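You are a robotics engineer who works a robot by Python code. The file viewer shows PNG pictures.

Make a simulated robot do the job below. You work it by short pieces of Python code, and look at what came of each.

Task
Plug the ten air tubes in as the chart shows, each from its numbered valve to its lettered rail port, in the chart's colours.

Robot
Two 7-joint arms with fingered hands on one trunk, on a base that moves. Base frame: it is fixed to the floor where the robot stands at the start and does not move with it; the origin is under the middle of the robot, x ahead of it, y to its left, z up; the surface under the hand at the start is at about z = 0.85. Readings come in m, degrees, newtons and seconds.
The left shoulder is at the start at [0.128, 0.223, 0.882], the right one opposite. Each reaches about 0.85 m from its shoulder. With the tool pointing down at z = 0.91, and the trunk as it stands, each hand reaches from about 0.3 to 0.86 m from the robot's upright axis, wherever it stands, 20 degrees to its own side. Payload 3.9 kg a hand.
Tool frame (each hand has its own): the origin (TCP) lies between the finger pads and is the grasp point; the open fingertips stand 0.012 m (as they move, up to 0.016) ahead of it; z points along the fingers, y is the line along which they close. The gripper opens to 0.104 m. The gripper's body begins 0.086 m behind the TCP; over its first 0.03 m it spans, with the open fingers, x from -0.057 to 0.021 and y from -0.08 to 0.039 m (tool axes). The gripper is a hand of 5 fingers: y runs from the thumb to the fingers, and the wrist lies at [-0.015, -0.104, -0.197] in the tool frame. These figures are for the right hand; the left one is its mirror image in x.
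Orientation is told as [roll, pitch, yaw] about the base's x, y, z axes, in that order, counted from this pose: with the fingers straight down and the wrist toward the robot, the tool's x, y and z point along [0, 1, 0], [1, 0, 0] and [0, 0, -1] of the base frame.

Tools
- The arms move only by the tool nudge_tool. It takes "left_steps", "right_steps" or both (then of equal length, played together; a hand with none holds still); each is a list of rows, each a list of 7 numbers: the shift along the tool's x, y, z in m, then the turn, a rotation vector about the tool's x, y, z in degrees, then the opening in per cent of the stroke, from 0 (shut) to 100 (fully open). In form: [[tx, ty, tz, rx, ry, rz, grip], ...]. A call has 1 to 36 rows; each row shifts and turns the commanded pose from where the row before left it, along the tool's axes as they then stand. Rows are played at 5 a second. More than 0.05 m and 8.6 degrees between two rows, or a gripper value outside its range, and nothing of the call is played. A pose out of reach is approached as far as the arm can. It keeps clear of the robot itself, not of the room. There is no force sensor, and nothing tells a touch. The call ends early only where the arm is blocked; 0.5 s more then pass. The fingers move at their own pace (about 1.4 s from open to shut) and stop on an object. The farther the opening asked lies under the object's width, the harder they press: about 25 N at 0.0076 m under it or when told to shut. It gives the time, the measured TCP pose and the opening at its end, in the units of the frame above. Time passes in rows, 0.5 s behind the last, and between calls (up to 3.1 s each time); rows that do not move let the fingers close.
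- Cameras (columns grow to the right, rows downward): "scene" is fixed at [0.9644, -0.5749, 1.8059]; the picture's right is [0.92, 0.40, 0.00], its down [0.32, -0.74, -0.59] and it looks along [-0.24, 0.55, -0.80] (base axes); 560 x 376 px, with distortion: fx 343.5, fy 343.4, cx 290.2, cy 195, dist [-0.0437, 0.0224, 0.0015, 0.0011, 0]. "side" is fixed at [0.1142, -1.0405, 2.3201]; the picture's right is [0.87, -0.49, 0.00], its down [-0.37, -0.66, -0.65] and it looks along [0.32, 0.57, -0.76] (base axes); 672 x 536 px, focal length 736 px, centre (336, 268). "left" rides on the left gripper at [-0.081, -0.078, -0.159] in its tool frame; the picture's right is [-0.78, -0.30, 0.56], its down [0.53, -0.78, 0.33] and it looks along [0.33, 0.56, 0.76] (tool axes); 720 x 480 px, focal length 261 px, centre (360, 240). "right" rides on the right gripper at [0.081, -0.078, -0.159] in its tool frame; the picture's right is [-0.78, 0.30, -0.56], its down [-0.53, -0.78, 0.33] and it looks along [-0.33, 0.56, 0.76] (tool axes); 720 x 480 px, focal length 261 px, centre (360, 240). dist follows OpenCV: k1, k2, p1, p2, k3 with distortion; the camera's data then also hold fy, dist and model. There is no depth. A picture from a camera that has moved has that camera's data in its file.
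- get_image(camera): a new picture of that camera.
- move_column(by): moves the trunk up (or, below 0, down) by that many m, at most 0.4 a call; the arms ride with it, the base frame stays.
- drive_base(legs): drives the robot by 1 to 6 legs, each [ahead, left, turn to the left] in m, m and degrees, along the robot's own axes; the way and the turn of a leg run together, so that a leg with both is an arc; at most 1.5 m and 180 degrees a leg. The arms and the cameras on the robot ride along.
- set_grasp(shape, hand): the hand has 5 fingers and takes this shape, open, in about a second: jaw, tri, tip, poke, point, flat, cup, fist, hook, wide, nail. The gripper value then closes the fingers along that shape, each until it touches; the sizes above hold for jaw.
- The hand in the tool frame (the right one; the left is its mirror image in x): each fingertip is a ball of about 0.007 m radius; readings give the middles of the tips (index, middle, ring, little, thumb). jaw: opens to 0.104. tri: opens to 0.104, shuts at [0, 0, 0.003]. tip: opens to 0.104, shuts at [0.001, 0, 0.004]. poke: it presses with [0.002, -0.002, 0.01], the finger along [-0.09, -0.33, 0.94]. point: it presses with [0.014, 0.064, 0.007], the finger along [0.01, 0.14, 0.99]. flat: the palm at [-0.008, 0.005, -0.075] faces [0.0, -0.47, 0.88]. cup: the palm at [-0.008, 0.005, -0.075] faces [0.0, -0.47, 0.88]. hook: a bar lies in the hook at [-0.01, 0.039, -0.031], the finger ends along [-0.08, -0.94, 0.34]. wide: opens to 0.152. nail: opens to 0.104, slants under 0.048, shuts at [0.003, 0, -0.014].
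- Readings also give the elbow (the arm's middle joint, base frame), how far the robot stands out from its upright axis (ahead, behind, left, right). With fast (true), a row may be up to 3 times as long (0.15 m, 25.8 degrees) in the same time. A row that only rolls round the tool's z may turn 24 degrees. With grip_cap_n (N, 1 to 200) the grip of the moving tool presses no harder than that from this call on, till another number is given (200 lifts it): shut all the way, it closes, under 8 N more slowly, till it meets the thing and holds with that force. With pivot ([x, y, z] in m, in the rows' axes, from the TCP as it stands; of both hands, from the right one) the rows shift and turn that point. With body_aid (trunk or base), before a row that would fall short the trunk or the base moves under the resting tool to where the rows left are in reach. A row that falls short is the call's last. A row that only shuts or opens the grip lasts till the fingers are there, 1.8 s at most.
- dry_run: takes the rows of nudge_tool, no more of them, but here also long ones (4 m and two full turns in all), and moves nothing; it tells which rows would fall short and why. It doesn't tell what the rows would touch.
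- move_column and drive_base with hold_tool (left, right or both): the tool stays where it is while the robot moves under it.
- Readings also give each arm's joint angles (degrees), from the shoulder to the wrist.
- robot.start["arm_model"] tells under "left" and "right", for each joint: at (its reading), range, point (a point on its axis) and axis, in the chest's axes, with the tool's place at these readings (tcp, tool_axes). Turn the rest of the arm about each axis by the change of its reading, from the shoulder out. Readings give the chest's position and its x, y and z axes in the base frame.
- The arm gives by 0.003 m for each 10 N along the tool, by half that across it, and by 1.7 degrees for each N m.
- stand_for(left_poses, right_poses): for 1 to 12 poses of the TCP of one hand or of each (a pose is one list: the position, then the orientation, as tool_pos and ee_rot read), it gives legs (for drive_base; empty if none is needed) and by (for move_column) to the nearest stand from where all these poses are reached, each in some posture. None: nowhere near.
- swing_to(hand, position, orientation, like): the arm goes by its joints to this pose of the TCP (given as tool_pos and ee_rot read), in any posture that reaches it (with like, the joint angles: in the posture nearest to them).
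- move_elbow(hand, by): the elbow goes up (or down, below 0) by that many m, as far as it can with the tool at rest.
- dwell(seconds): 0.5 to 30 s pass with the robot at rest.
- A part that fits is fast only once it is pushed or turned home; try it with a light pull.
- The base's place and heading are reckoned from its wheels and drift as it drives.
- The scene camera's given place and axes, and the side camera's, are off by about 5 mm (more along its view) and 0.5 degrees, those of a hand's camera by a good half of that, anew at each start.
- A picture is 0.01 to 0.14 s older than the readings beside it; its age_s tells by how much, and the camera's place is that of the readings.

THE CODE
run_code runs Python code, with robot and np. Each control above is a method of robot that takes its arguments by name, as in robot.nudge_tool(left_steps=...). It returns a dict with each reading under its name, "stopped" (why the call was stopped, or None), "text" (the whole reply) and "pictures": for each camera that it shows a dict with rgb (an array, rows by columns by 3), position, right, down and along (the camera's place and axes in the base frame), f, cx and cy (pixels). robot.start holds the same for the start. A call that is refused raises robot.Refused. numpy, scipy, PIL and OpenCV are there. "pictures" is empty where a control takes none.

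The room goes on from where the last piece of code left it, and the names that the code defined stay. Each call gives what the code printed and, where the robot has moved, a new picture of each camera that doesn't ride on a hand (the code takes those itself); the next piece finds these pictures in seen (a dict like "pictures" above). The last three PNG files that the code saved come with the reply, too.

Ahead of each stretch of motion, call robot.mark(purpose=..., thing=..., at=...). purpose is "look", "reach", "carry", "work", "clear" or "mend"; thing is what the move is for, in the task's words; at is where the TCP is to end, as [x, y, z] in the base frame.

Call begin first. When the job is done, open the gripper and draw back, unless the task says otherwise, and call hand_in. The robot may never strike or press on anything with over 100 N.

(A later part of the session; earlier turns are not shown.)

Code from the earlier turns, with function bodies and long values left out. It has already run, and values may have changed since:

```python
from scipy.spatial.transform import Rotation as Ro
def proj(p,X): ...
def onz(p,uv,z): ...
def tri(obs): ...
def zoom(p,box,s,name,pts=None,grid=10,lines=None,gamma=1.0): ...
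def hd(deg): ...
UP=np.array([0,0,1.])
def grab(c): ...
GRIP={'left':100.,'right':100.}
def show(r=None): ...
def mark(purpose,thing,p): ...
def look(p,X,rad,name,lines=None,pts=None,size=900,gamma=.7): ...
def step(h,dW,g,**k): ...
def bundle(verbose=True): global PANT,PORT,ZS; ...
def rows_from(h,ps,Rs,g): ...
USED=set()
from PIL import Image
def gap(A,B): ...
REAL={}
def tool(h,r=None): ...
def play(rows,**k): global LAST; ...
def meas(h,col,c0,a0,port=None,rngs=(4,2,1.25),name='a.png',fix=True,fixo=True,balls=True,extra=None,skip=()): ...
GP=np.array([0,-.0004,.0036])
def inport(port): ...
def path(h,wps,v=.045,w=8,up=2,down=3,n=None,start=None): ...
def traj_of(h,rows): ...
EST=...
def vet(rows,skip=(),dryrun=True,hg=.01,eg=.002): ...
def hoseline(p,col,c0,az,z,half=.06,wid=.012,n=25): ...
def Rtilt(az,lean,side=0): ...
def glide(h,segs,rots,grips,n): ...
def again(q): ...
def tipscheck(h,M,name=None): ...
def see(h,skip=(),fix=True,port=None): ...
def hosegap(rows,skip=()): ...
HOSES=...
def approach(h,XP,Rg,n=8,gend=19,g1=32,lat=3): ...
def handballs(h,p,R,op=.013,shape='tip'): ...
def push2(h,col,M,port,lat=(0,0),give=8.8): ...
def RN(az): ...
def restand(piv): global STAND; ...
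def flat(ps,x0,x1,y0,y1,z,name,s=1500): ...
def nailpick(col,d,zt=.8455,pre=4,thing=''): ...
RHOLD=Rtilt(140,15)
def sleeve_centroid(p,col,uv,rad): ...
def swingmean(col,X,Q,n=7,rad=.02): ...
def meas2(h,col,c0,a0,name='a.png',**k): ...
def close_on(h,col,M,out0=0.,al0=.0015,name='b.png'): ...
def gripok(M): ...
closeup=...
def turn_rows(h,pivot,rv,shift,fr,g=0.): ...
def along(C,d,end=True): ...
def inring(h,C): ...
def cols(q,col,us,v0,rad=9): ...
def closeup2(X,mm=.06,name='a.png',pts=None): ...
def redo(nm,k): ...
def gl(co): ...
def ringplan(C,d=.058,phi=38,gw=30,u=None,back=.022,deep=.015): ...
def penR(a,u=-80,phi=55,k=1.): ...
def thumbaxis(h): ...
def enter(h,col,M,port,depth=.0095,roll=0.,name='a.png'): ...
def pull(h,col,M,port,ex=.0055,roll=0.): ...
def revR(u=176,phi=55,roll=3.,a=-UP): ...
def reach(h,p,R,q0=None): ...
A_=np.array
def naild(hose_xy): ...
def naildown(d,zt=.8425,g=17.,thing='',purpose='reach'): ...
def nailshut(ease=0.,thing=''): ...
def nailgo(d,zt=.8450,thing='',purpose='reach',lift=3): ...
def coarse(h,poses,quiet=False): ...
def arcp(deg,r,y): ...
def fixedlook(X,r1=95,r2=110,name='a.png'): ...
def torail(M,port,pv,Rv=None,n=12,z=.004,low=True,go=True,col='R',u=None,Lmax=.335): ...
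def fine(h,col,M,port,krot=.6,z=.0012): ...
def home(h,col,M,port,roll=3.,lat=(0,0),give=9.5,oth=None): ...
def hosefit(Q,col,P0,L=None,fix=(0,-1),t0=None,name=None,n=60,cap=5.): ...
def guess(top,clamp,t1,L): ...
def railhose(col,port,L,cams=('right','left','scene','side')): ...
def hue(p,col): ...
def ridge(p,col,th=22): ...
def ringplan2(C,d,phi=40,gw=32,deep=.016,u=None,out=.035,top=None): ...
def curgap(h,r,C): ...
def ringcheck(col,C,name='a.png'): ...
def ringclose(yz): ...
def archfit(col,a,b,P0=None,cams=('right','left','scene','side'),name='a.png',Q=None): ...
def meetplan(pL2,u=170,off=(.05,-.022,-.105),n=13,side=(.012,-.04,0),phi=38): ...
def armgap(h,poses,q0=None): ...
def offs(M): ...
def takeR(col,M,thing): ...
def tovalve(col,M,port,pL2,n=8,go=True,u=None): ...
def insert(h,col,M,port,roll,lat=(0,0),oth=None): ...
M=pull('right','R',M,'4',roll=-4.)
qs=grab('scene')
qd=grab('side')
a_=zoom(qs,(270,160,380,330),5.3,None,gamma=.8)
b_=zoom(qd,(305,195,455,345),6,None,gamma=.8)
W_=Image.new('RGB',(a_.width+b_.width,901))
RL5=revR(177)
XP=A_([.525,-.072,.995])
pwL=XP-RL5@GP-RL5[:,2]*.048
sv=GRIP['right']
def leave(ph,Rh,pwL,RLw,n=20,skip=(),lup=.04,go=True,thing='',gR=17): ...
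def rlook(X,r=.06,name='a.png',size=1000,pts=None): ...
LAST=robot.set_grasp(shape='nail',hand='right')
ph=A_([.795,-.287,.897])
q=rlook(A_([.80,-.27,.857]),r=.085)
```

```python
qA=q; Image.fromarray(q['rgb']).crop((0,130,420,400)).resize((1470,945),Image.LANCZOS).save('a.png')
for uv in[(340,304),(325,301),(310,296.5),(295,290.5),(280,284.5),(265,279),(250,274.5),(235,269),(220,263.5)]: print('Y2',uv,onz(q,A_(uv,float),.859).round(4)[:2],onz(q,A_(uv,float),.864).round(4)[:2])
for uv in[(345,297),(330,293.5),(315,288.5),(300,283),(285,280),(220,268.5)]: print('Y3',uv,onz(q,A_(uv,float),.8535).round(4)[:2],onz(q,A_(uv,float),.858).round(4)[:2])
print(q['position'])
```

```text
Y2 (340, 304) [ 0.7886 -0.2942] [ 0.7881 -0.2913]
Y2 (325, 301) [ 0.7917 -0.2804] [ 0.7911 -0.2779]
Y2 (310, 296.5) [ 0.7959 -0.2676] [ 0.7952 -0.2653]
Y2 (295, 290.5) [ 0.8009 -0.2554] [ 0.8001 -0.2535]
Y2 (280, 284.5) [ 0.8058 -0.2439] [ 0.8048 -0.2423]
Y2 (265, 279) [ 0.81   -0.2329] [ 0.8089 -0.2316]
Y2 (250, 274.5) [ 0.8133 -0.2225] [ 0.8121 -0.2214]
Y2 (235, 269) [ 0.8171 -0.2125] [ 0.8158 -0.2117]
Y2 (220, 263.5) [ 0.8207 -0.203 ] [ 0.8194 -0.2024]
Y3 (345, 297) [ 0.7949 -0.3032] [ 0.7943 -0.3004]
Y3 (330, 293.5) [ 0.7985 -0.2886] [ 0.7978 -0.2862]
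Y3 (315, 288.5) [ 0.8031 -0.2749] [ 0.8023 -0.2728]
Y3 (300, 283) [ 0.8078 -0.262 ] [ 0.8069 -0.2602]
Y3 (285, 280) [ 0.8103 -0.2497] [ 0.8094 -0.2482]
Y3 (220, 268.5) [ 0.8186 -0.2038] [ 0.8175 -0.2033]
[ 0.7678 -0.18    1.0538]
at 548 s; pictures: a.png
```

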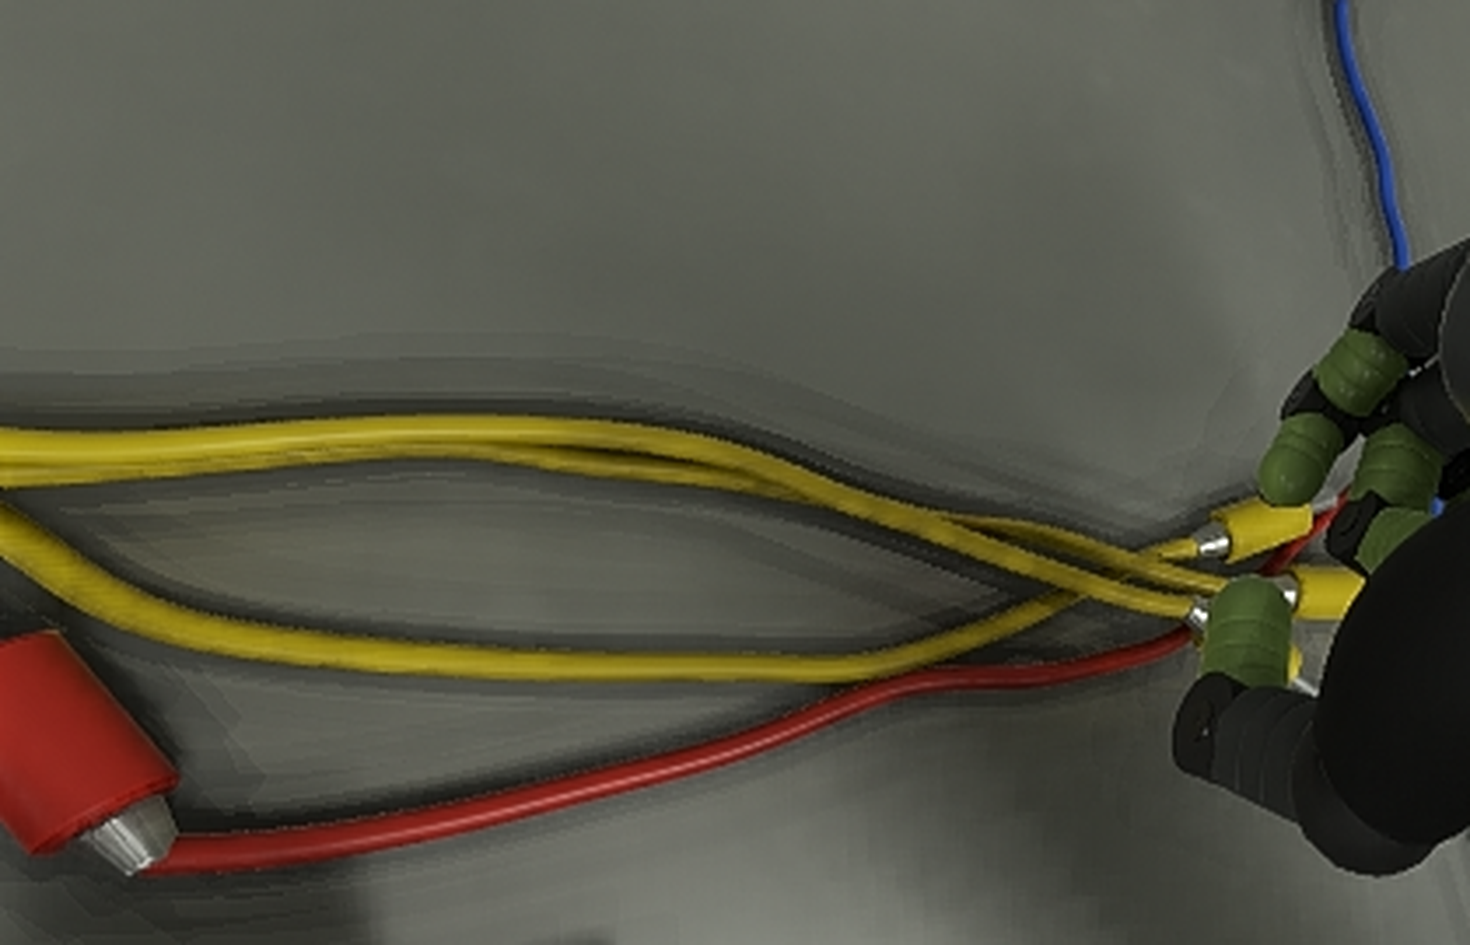

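```python
def pinchpos():
    p,R=REAL['right']; f=np.array(LAST['right_fingertips']); return p+R@[.003,((f[0,1]-.0069)+(f[4,1]+.0079))/2,0]
def hover(xy,az,z=.880,n=6,thing='',purpose='reach'):
    see('right',fix=False); EST['right']=None; pa,Ra=tool('right'); dlt=REAL['right'][0]-pa; Rn=RN(az); pe=np.r_[xy,z]-Rn@[.003,0,0]-np.r_[dlt[:2],0]
    rows={'right':glide('right',[(pe-pa,0,n,n/2)],[(Rn,0,n,n/2)],[(n,17)],n)}
    if vet(rows): mark(purpose,thing,pe); play(rows); EST['right']=None
hover(A_([.8133,-.2235]),71,thing='yellow tube')
q=rlook(A_([.8133,-.2235,.858]),r=.04,size=700,pts=[[.8133,-.2235,.8575]]); print(pinchpos().round(4),tool('right')[0])
print(hoseline(q,'Y',A_([.8133,-.2235]),71,.8575,half=.03,wid=.012,n=7).round(4).tolist())
```

```text
6 rows; hands gap 0.203 at 5 env {'right': (0.016, 5)}
  right margin 25.0 joint 6 jump 2.0 min|q6| 83.0 err 0.0002 end [24, 34, -13, 87, 7, -83, 56] row max 0.018 3.0
0 [0. 0. 0.]
[ 0.8132 -0.2221  0.8793] [ 0.8146 -0.2253  0.8798]
[[0.0, 0.001, 0.0053], [0.01, 0.0008, 0.006], [0.02, 0.0004, 0.0075], [0.03, 0.0009, 0.009]]
at 550 s; pictures: scene, side, a.png
```

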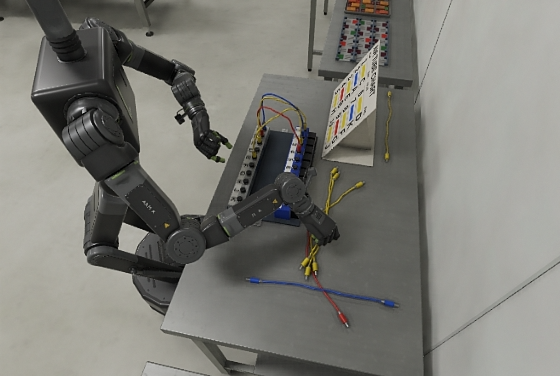

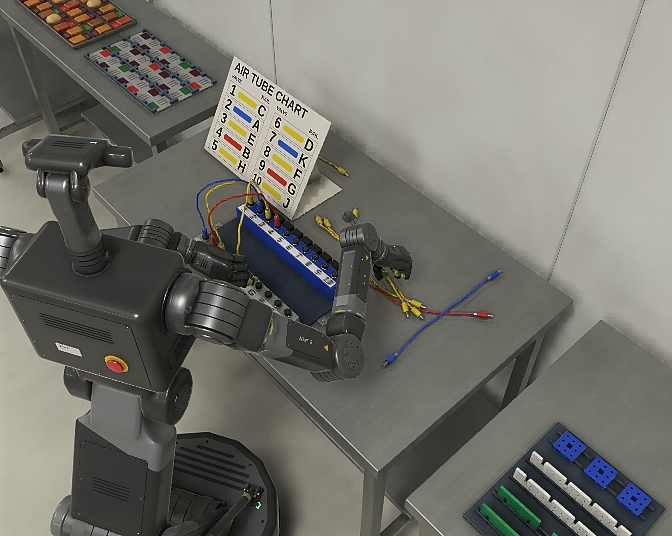

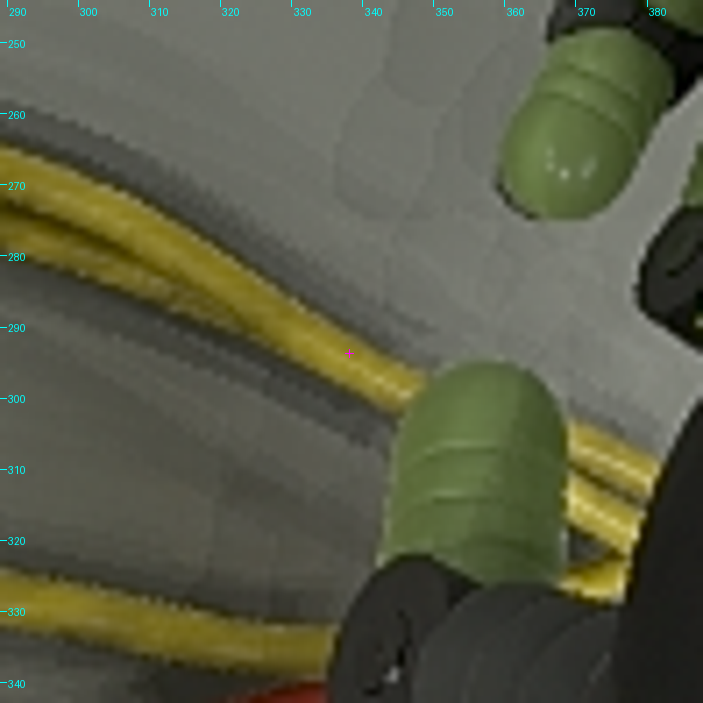

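```python
q=nailgo(hd(161)[:2]*.0004+hd(71)[:2]*.003,zt=.847,thing='yellow tube for valve 5 to H')
```

```text
took 3.0 [[0.0046, 0.0057, -0.0131], [0.0035, -0.0103, -0.0146]] [ 0.8161 -0.2224  0.8712]
at 553 s; pictures: scene, side, a.png
```

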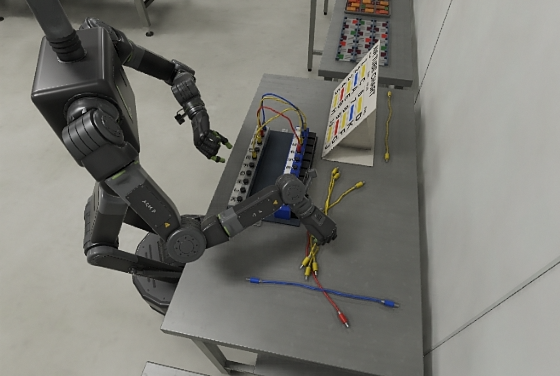

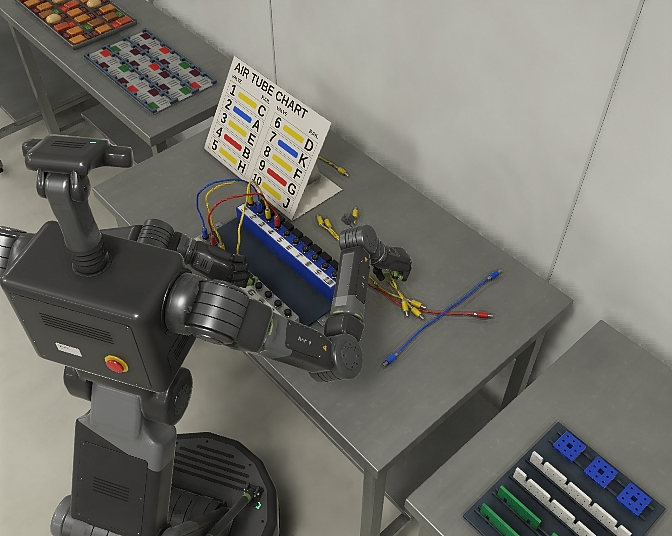

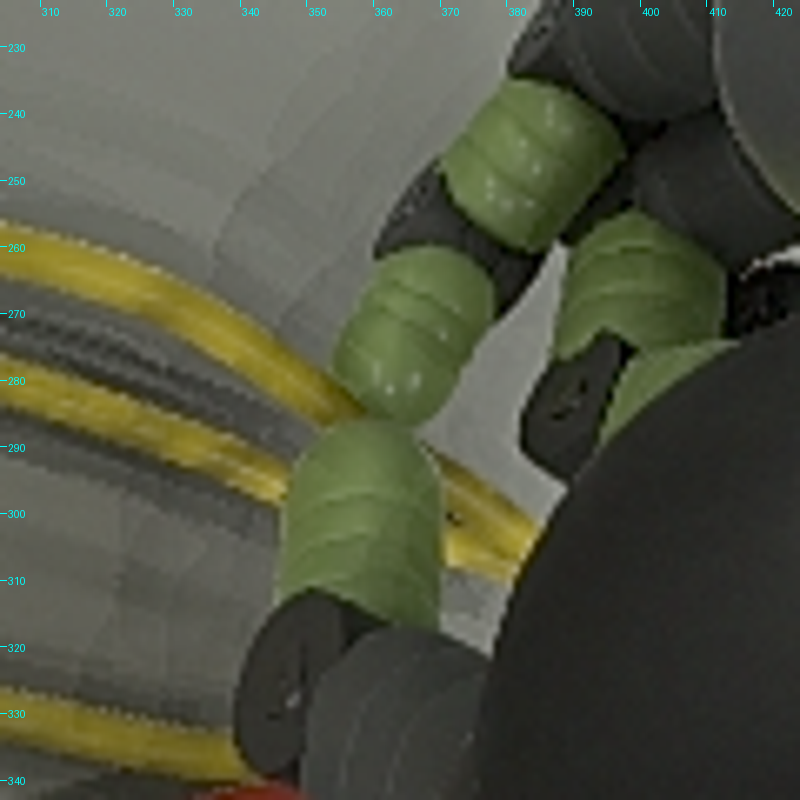

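```python
def pluggap(PP): return [round(float(min(np.linalg.norm(H[:,None]-(p_+np.outer(np.linspace(-.025,.2,12),UP))[None],axis=2).min() for H in HOSES.values())),3) for p_ in PP]
OFF9=A_([-.051,.044,-.256]); XP=A_([.525,-.072,.995]); HOLD=XP-OFF9
wp=[(A_([.82,-.20,.95]),RN(78),0),(A_([.828,-.14,1.035]),Rtilt(92,3),0),(A_([.84,-.06,1.09]),Rtilt(110,8),0),(A_([.845,-.03,1.16]),Rtilt(125,12),0),(A_([.82,-.05,1.235]),Rtilt(135,15),0),(A_([.72,-.095,1.26]),RHOLD,0),(HOLD,RHOLD,0)]
EST['right']=None; T_=path('right',wp,v=.03,w=7,up=4,down=7); rows={'right':rows_from('right',*T_)}; ok=vet(rows); print(pluggap(T_[0][14:]+OFF9)); print((T_[0][14:]+OFF9).round(2)[:,[0,2]].tolist())
```

```text
29 rows; hands gap 0.17 at 28 env {'right': (0.012, 0)}
  right margin 1.0 joint 6 jump 8.0 min|q6| 82.0 err 0.0001 end [63, 45, -10, 122, 86, -114, 42] row max 0.033 6.0
[0.122, 0.119, 0.117, 0.115, 0.118, 0.126, 0.135, 0.129, 0.125, 0.122, 0.119, 0.118, 0.118, 0.119, 0.119]
[[0.79, 0.93], [0.78, 0.96], [0.77, 0.98], [0.75, 0.99], [0.72, 1.0], [0.69, 1.0], [0.66, 1.0], [0.63, 1.0], [0.61, 1.0], [0.58, 1.0], [0.56, 1.0], [0.55, 1.0], [0.53, 1.0], [0.53, 1.0], [0.52, 0.99]]
at 553 s; pictures: scene, side
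```

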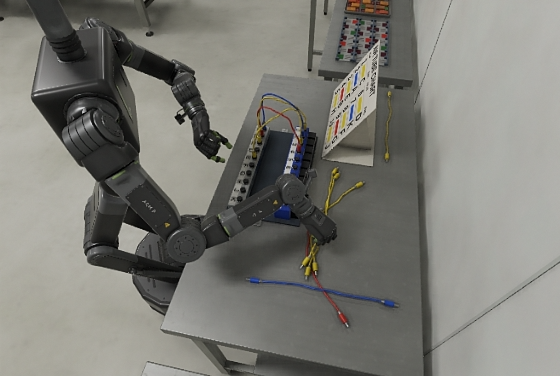

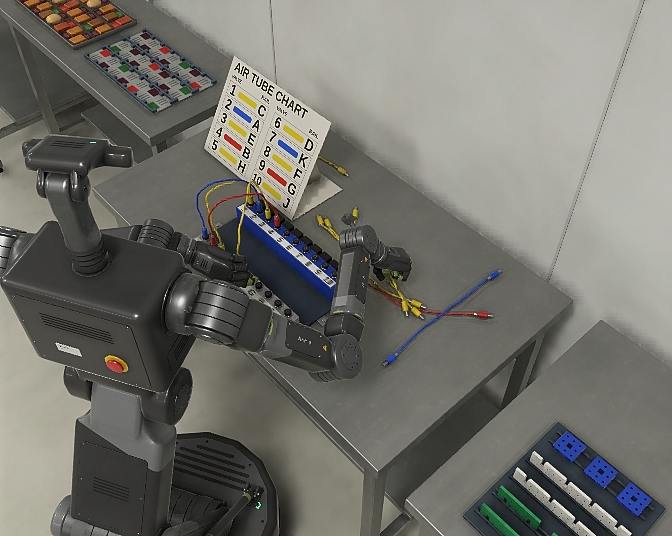

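```python
T_=path('right',wp[:4]+[(A_([.84,-.035,1.205]),Rtilt(130,14),0)],v=.032,w=7,up=3,down=4); rows={'right':rows_from('right',*T_)}
if vet(rows):
    mark('carry','yellow tube, off the table',T_[0][-1]); play(rows); EST['right']=None
    q=see('right'); Image.fromarray(q['rgb']).crop((60,60,460,480)).resize((800,840),Image.LANCZOS).save('a.png'); print(np.array(LAST['right_fingertips'])[[0,4]].tolist())
```

```text
17 rows; hands gap 0.202 at 0 env {'right': (0.013, 0)}
  right margin 19.0 joint 6 jump 6.0 min|q6| 82.0 err 0.0001 end [75, 25, -16, 62, 47, -96, 3] row max 0.031 6.0
[[0.0046, 0.0057, -0.0131], [0.0035, -0.0103, -0.0146]]
at 557 s; pictures: scene, side, a.png
```

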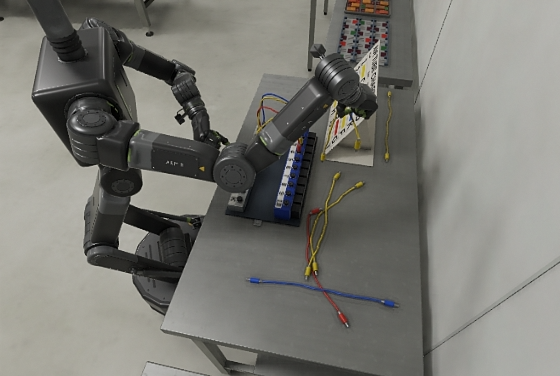

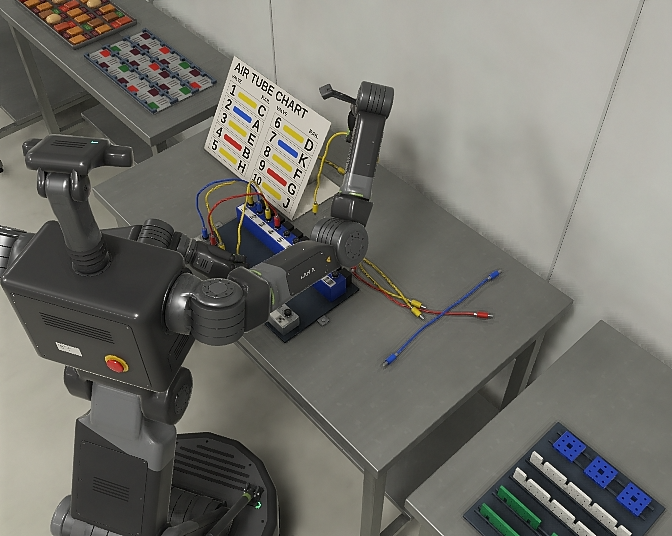

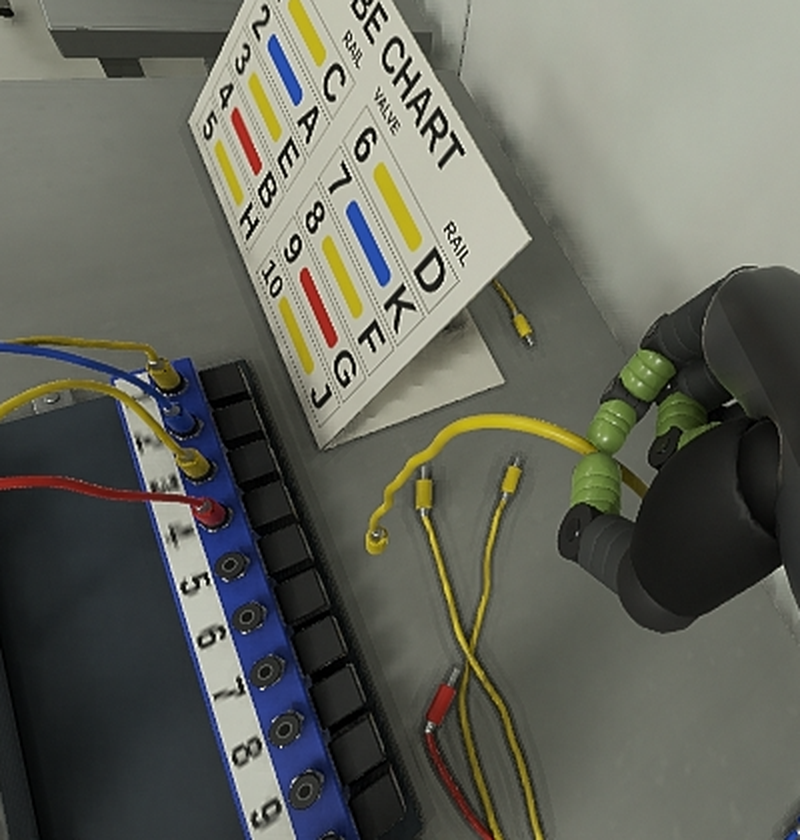

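```python
qd=grab('side'); q=again(q)
X,res=tri([(q,sleeve_centroid(q,'Y',A_([248,330.]),9)),(qd,sleeve_centroid(qd,'Y',A_([316,209.]),5))]); pa,Ra=tool('right'); off=Ro.from_rotvec([0,0,np.radians(10)]).as_matrix()@(X-pa); print(X.round(3),res.round(1),off.round(3))
off=(off+OFF9)/2; HOLD=XP-off
T_=path('right',[(A_([.80,-.06,1.25]),Rtilt(136,15),0),(A_([.70,-.10,1.262]),RHOLD,0),(HOLD,RHOLD,0)],v=.026,w=7,up=6,down=6); rows={'right':rows_from('right',*T_)}
if vet(rows) and min(pluggap(T_[0]+off))>.04:
    mark('carry','yellow tube, plug to the left hand',HOLD); play(rows); EST['right']=None; show()
    Q=closeup2(XP,mm=.07); X,e=swingmean('Y',XP,Q,rad=.035); print([(q_['n'],q_['shift'].round(1)) for q_ in Q])
```

```text
[0.798 0.019 0.972] [ 0.3  0.1 -0.6 -0. ] [-0.049  0.046 -0.234]
18 rows; hands gap 0.162 at 17 env {'right': (0.298, 0)}
  right margin 1.0 joint 6 jump 7.0 min|q6| 97.0 err 0.0002 end [60, 45, -8, 124, 85, -114, 41] row max 0.026 1.7
left: p [ 0.4839 -0.0678  1.0257] open 0.046 q [39.5, 20.2, -69.1, 128.7, 34.8, -52.9, -49.5] elbow [0.184 0.285 1.025]
right: p [ 0.5731 -0.1189  1.2389] open 0.0001 q [64.4, 60.4, -21.2, 125.0, 92.5, -97.0, 41.7] elbow [ 0.549 -0.452  1.208]
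t 565.3 stopped None chest z 1.2641
rest [ 0.5211 -0.0678  0.9911] res [ 0.   0.5 -0.1  0.8] swing mm [[2.0, 10.1], [5.9, 9.1]] [7, 7]
[(10, array([ 0.8, -0.5,  1. ])), (20, array([1.3, 2.1, 1.6]))]
at 570 s; pictures: scene, side, a.png
```

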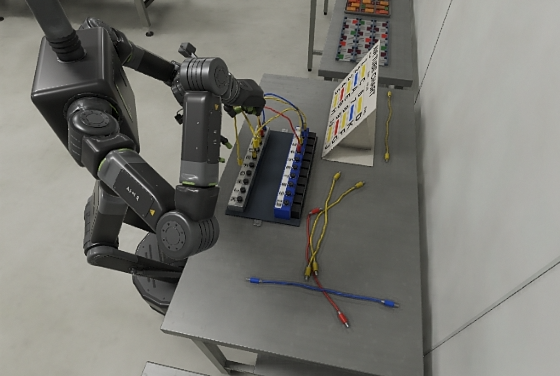

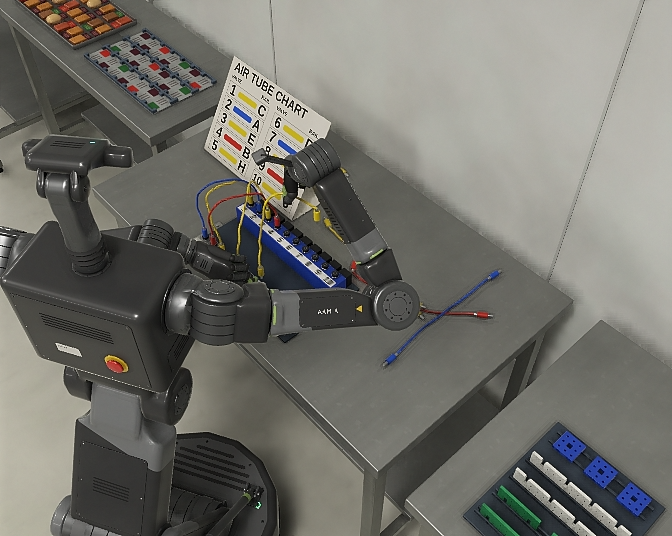

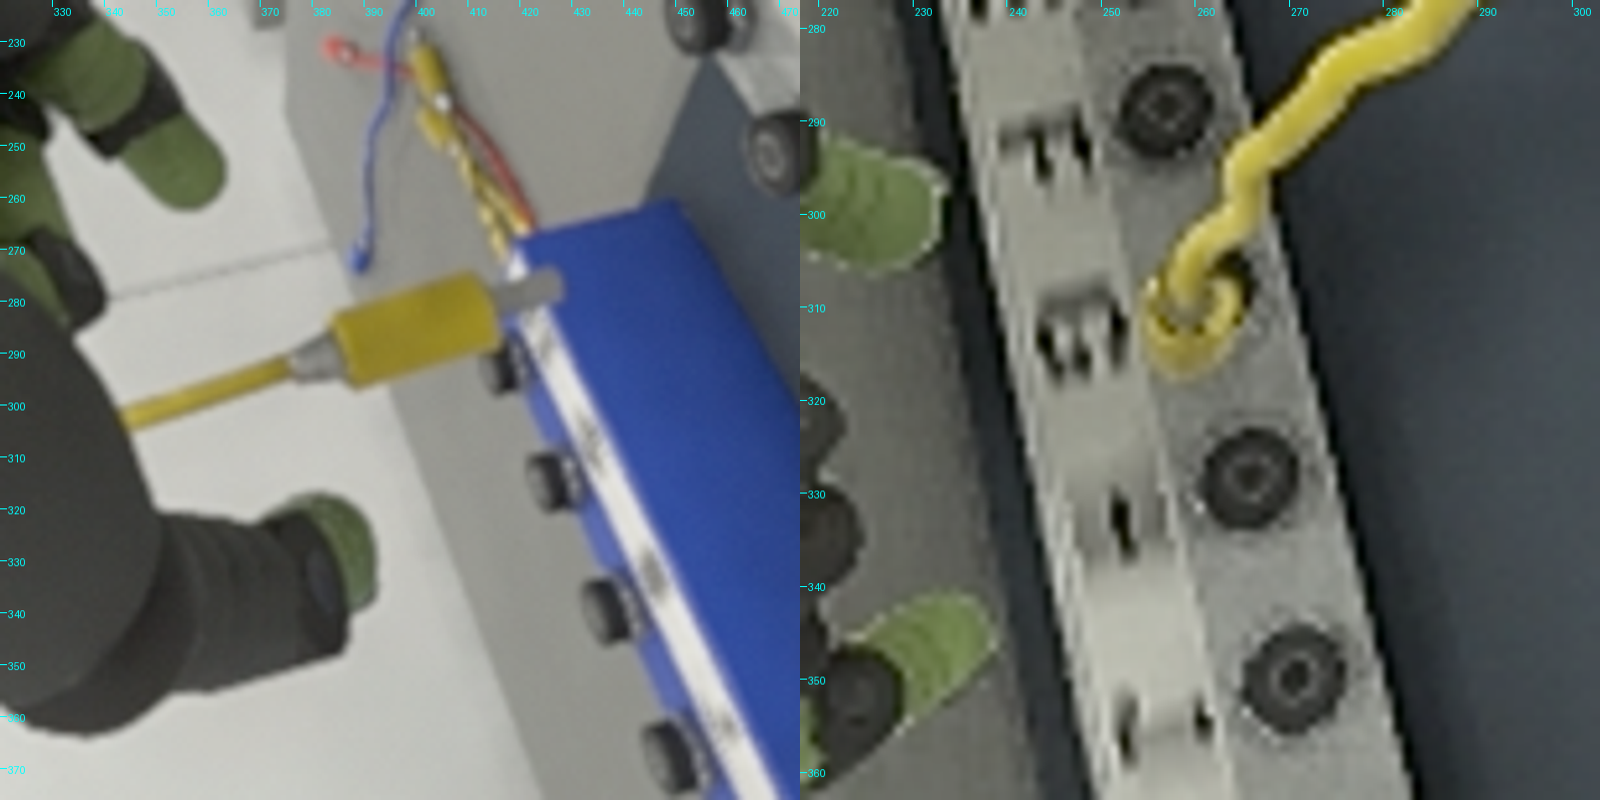

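```python
def comeL(col,X,Rg,thing):
    see('left',fix=True); pe,rows=approach('left',X,Rg,n=8,gend=19,g1=36)
    if not vet(rows): return None
    mark('reach',thing,pe); play(rows); M=meas2('left',col,X,-UP); tipscheck('left',M,None); return M
M=comeL('Y',X,RL5,'yellow tube, rail plug')
```

```text
8 rows; hands gap 0.162 at 0 env {'left': (0.082, 5)}
  left margin 15.0 joint 4 jump 3.0 min|q6| 45.0 err 0.0001 end [40, 19, -71, 119, 38, -45, -55] row max 0.013 0.1
fit [ 0.5224 -0.071   0.9902] [ 0.041 -0.043 -0.998] [[66, 48, 0], [15, 0, 9]] [[-0.11, -0.06, None], [0.04, None, -0.14]]
left in hand: c [-1.1  2.5  6.4] a [-0.796 -0.011  0.605] phi 52.7 | outward 1.6 along 2.6
cams [(10, [0.1, -2.2, -0.9]), (17, [1.4, 1.6, 1.3])] open 0.0188
fit [ 0.5211 -0.0694  0.9905] [ 0.005 -0.023 -1.   ] [[66, 46, 0], [16, 0, 7]] [[-0.08, -0.07, None], [-0.14, None, 0.36]]
moved [-1.3  1.6  0.3]
left in hand: c [-1.3  1.7  5.8] a [-0.807 -0.02   0.591] phi 53.8 | outward 1.0 along 2.3
tip [ 0.3 19.1  4.3] 6.89 [29, 17]
tip [ -0.4 -17.2   1.7] 7.91 [27, 24]
plug outward of index, thumb [0.3 2.8] along [2.5 2.8] y -0.4
at 577 s; pictures: scene, side, a.png
```

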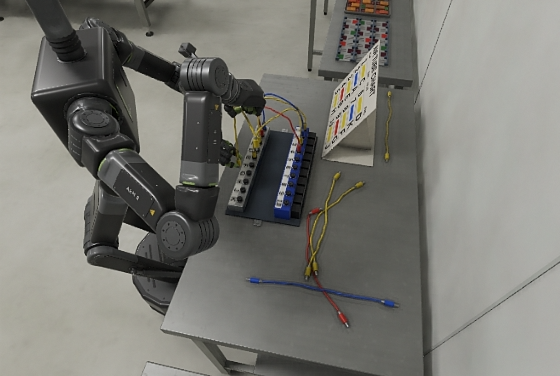

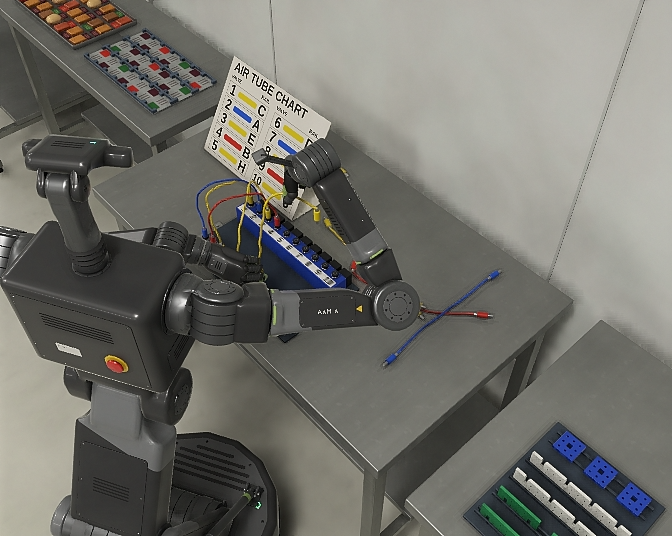

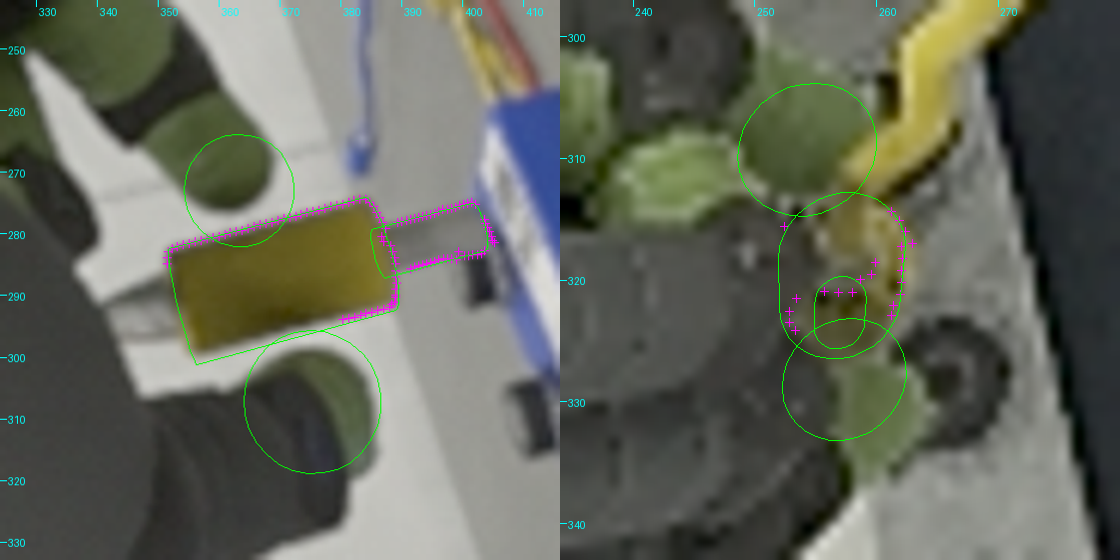

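```python
M=close_on('left','Y',M,out0=-.0012,al0=.001); print(gripok(M),np.array(LAST['left_fingertips'])[[0,4]].tolist())
```

```text
shift [ 2.1 -1.4 -1.2]
fit [ 0.5208 -0.071   0.9902] [ 0.066 -0.015 -0.998] [[65, 44, 0], [10, 0, 5]] [[-0.11, -0.08, None], [-0.08, None, 0.42]]
left in hand: c [-2.5  1.3  2.8] a [-0.781 -0.04   0.623] phi 51.4 | outward -2.2 along 1.3
cams [(10, [-0.3, -1.2, 0.0]), (18, [1.2, 1.5, 1.2])] open 0.0101
plug moved [-1.  -0.8 -0.2]
False [[-0.0019, 0.0109, 0.0033], [-0.0001, -0.0116, 0.0026]]
at 579 s; pictures: scene, side, b.png
```

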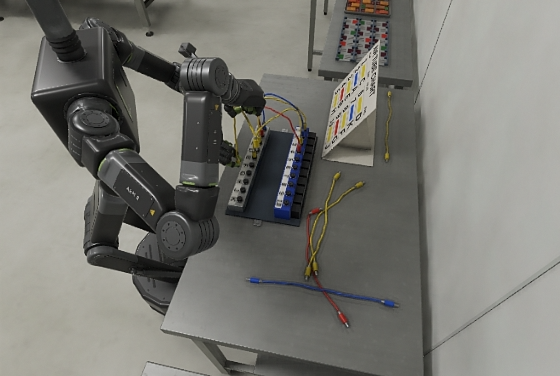

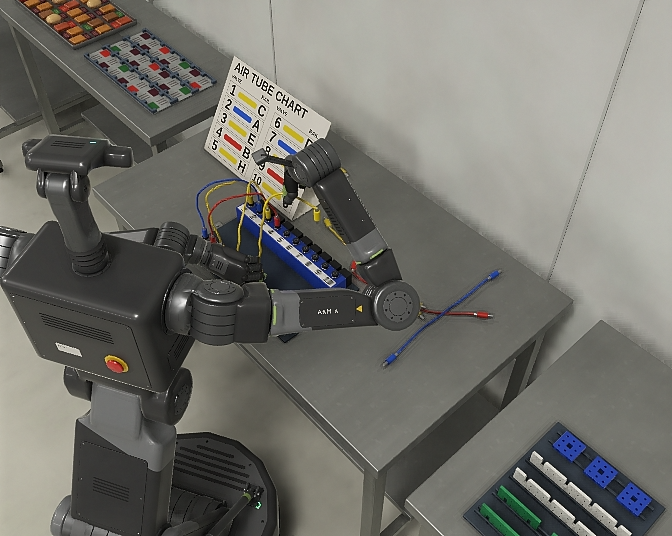

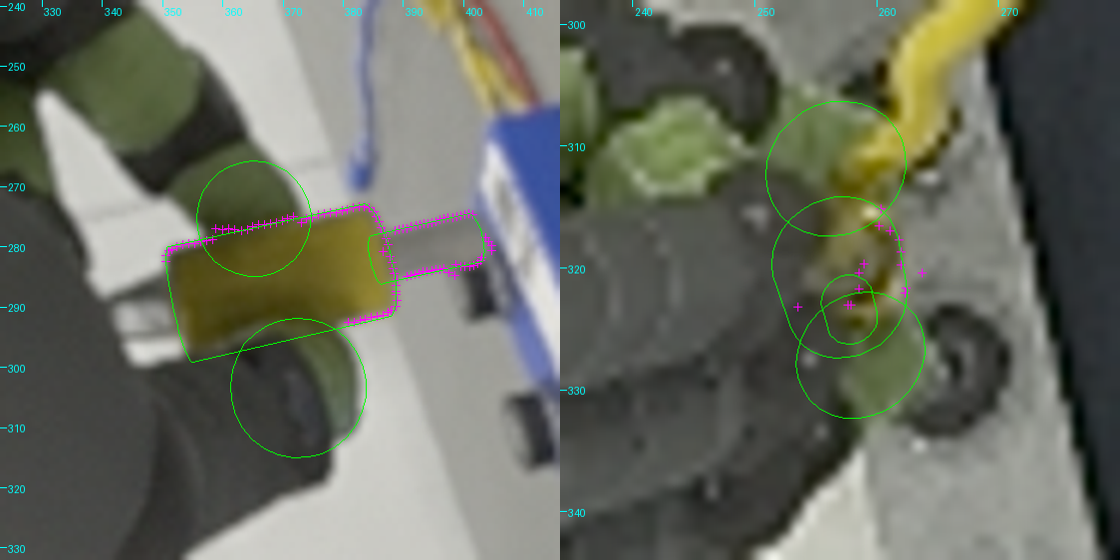

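```python
def regrip(h,col,M,dout,dal=0.,port=None,cap=12):
    pt,Rt=M['pose']; nn=np.cross(M['a'],Rt[:,1]); nn/=np.linalg.norm(nn); nn*=np.sign(nn@Rt[:,2])
    play({h:[[0,0,0,0,0,0,19.],step(h,nn*dout+M['a']*dal,19),step(h,(0,0,0),19),step(h,(0,0,0),0)]},grip_cap_n=cap)
    return meas(h,col,M['c'],-UP,name='b.png',port=port,extra=inport(port) if port else None)
mark('mend','yellow tube, rail plug',tool('left')[0]); M=regrip('left','Y',M,-.002); print(np.array(LAST['left_fingertips'])[[0,4]].tolist())
```

```text
fit [ 0.5211 -0.0696  0.9903] [ 0.014  0.013 -1.   ] [[65, 51, 0], [11, 0, 5]] [[-0.1, -0.05, None], [-0.08, None, 0.68]]
left in hand: c [-1.6 -0.1  3.8] a [-0.812 -0.066  0.58 ] phi 54.5 | outward -0.8 along 1.4
cams [(10, [-0.1, -1.9, 0.2]), (19, [1.4, 1.4, 1.3])] open 0.0085
[[-0.0002, 0.01, 0.004], [0.0001, -0.0137, 0.0031]]
at 582 s; pictures: scene, side, b.png
```

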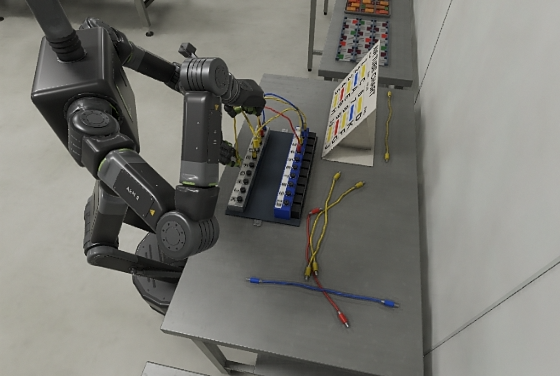

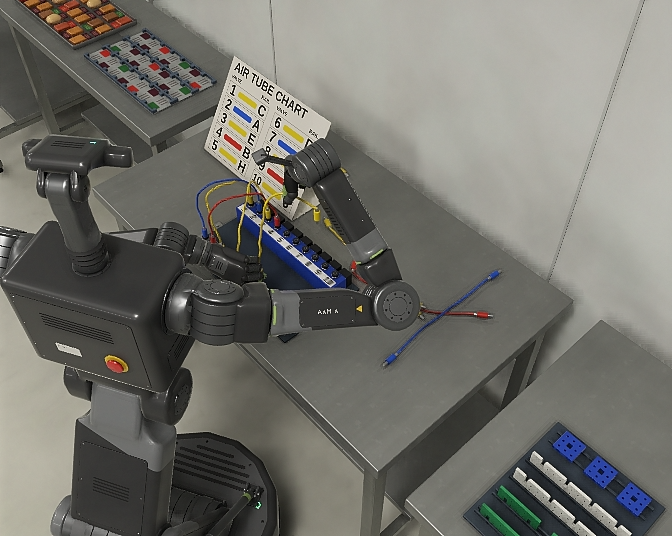

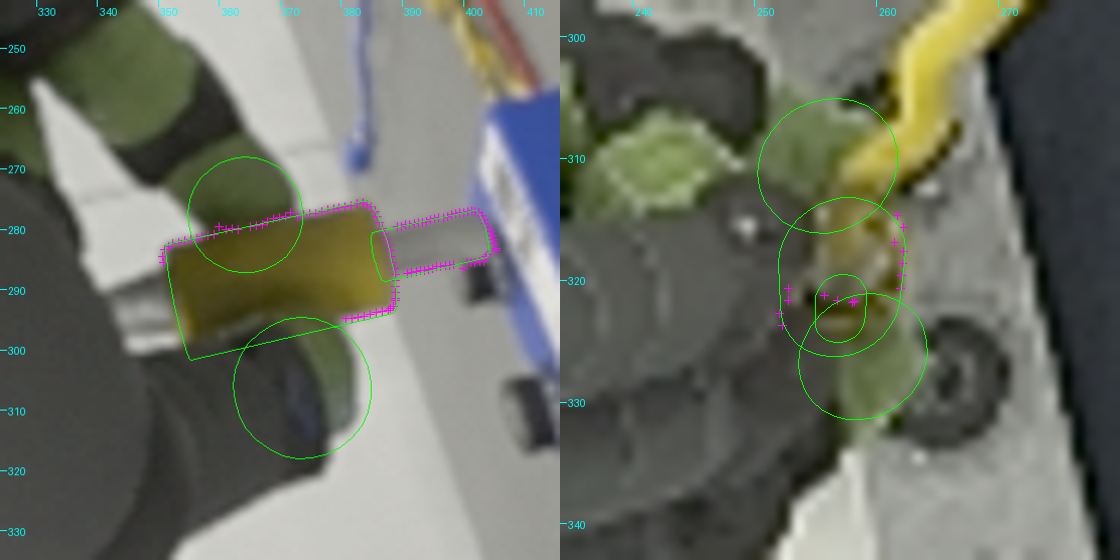

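```python
M=torail(M,'H',PORT['H']+A_([.183,-.05,.172]),n=12,col='Y',Lmax=.272); show()
```

```text
12 rows; hands gap 0.15 at 6 env {'left': (0.023, 11), 'right': (0.14, 9)}
  left margin 25.0 joint 4 jump 2.0 min|q6| 35.0 err 0.0002 end [38, 19, -74, 109, 39, -35, -60] row max 0.012 0.2
  right margin 18.0 joint 6 jump 9.0 min|q6| 81.0 err 0.0001 end [48, 48, -23, 71, 103, -91, -11] row max 0.034 3.8
  hoses {'left': (0.077, 11, '3'), 'right': (0.181, 6, '3')}
span 0.244 0.231
fit [ 0.5373 -0.0708  0.9312] [-0.024  0.002 -1.   ] [[64, 53, 0], [35, 0, 11]] [[0.03, 0.11, None], [-0.09, None, 0.14]]
left in hand: c [-1.6  0.4  4. ] a [-0.828 -0.065  0.557] phi 56.1 | outward -0.5 along 1.5
tip - port [-0.3 -0.7  3.6] tilt 1.4 cams [(4, [0.7, -1.4, 0.3]), (19, [1.3, 1.5, 0.5])] open 0.0086
left: p [ 0.5326 -0.0703  0.9355] open 0.0086 q [37.7, 18.4, -74.7, 109.5, 37.3, -35.0, -59.1] elbow [0.181 0.273 1.017]
right: p [ 0.7208 -0.1192  1.0743] open 0.0001 q [47.0, 48.0, -21.9, 72.5, 103.0, -90.4, -10.0] elbow [ 0.547 -0.407  1.124]
t 585.0 stopped None chest z 1.2636
at 586 s; pictures: scene, side, a.png
```

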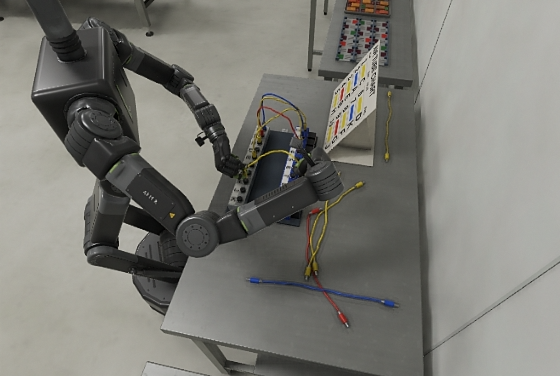

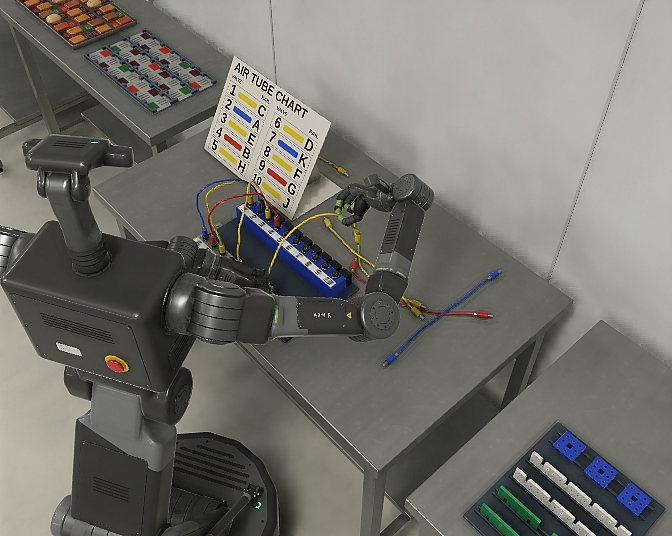

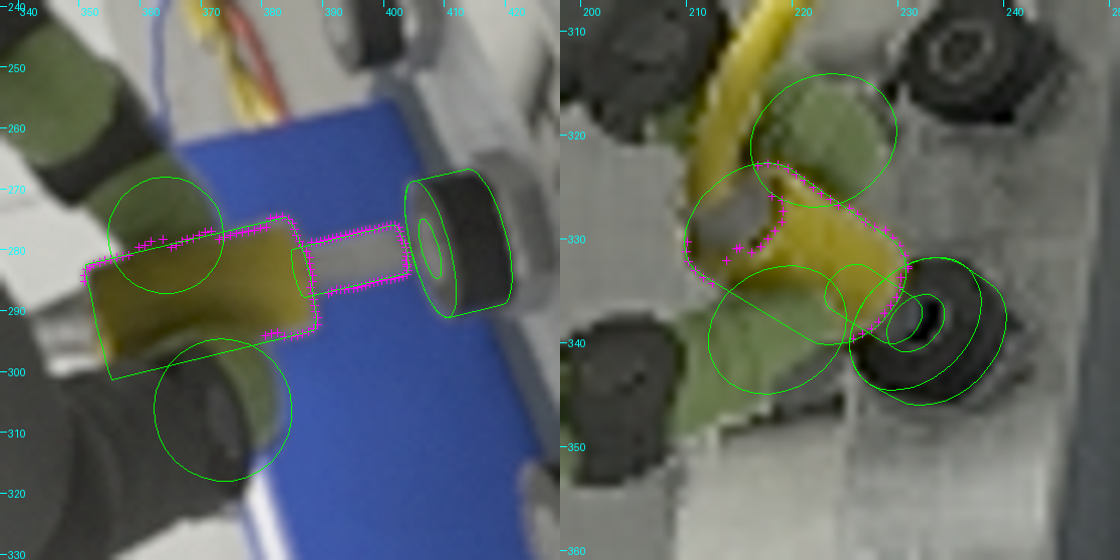

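```python
def insert(h,col,M,port,roll,lat=(0,0),oth=None,depth=.0075):
    M=enter(h,col,M,port,depth=depth,roll=roll*.15)
    if M['err'][2]<-.0042 and np.linalg.norm(M['err'][:2])<.002 and abs(offs(M)[0])<.0028: M=home(h,col,M,port,roll=roll*.85,lat=lat,oth=oth)
    else: print('not pushed home')
    print(np.array(LAST[h+'_fingertips'])[[0,4]].tolist()); return M
M=insert('left','Y',M,'H',5.5)
```

```text
fit [ 0.5375 -0.0704  0.9236] [ 0.006 -0.005 -1.   ] [[60, 22, 0], [30, 0, 10]] [[0.03, 0.18, None], [-0.15, None, 0.91]]
left in hand: c [-1.1  0.7  3.3] a [-0.809 -0.078  0.582] phi 54.3 | outward -0.8 along 0.6
tip - port [ 0.6 -0.5 -4. ] tilt 0.5 cams [(6, [-0.0, -2.1, -0.0]), (18, [1.0, 1.5, 0.6])] open 0.0067
give [ 0.2 -0.2  2.7] turn [-0.23  0.07  0.11]
not pushed home
[[-0.0002, 0.01, 0.004], [0.001, -0.0112, 0.0017]]
at 587 s; pictures: scene, side, a.png
```

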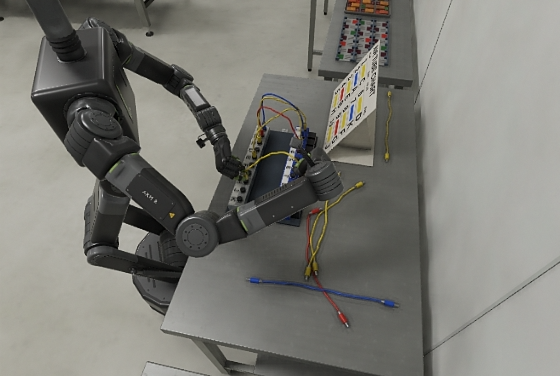

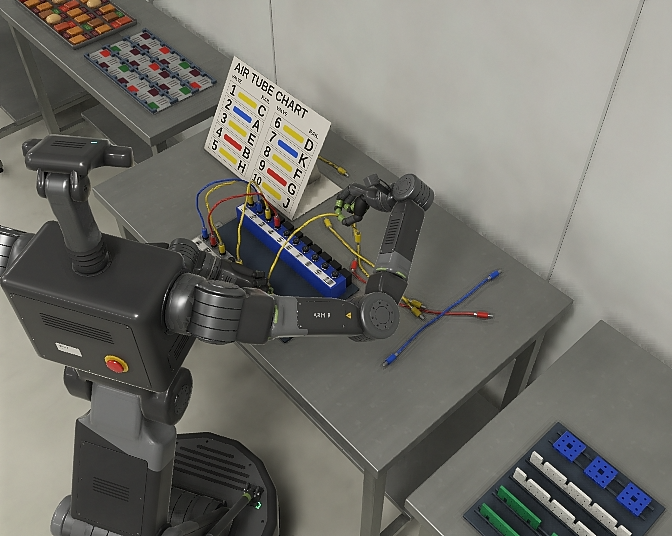

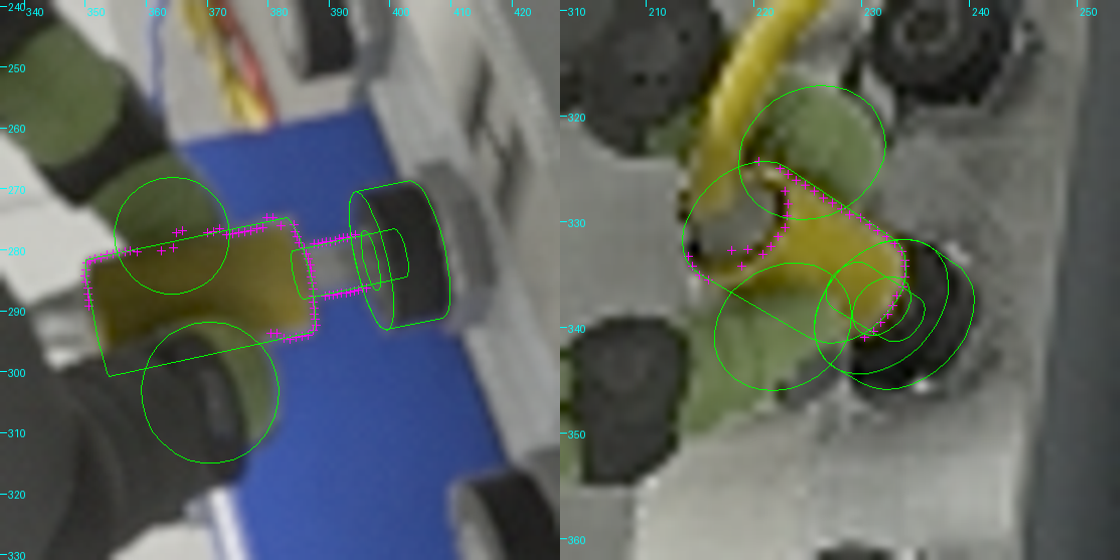

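```python
def insert(h,col,M,port,roll,lat=(0,0),oth=None,depth=.0075):
    M=enter(h,col,M,port,depth=depth,roll=roll*.15,name=None)
    if M['err'][2]<-.003 and np.linalg.norm(M['err'][:2])<.002 and abs(offs(M)[0])<.0028: M=home(h,col,M,port,roll=roll*.85,lat=lat,oth=oth)
    else: print('not pushed home'); closeup(M,port)
    print(np.array(LAST[h+'_fingertips'])[[0,4]].tolist()); return M
M=home('left','Y',M,'H',roll=4.5); print(np.array(LAST['left_fingertips'])[[0,4]].tolist())
```

```text
push 15.5
hands gap 0.199
fit [ 0.5382 -0.0712  0.9184] [-0.053  0.054 -0.997] [[55, 3, 0], [31, 0, 11]] [[-0.01, -0.87, None], [-0.06, None, -0.0]]
left in hand: c [1.9 1.7 2.7] a [-0.833 -0.215  0.509] phi 58.6 | outward 0.2 along -2.5
tip - port [-0.2  0.2 -9.2] tilt 4.4 cams [(5, [1.5, -0.2, 0.3]), (18, [0.6, 1.3, 0.4])] open 0.0067
give [-0.4 -0.4  9.9] turn [-0.51 -0.55 -0.11]
[[-0.0002, 0.01, 0.004], [0.0038, -0.0103, 0.0017]]
at 588 s; pictures: scene, side, b.png
```

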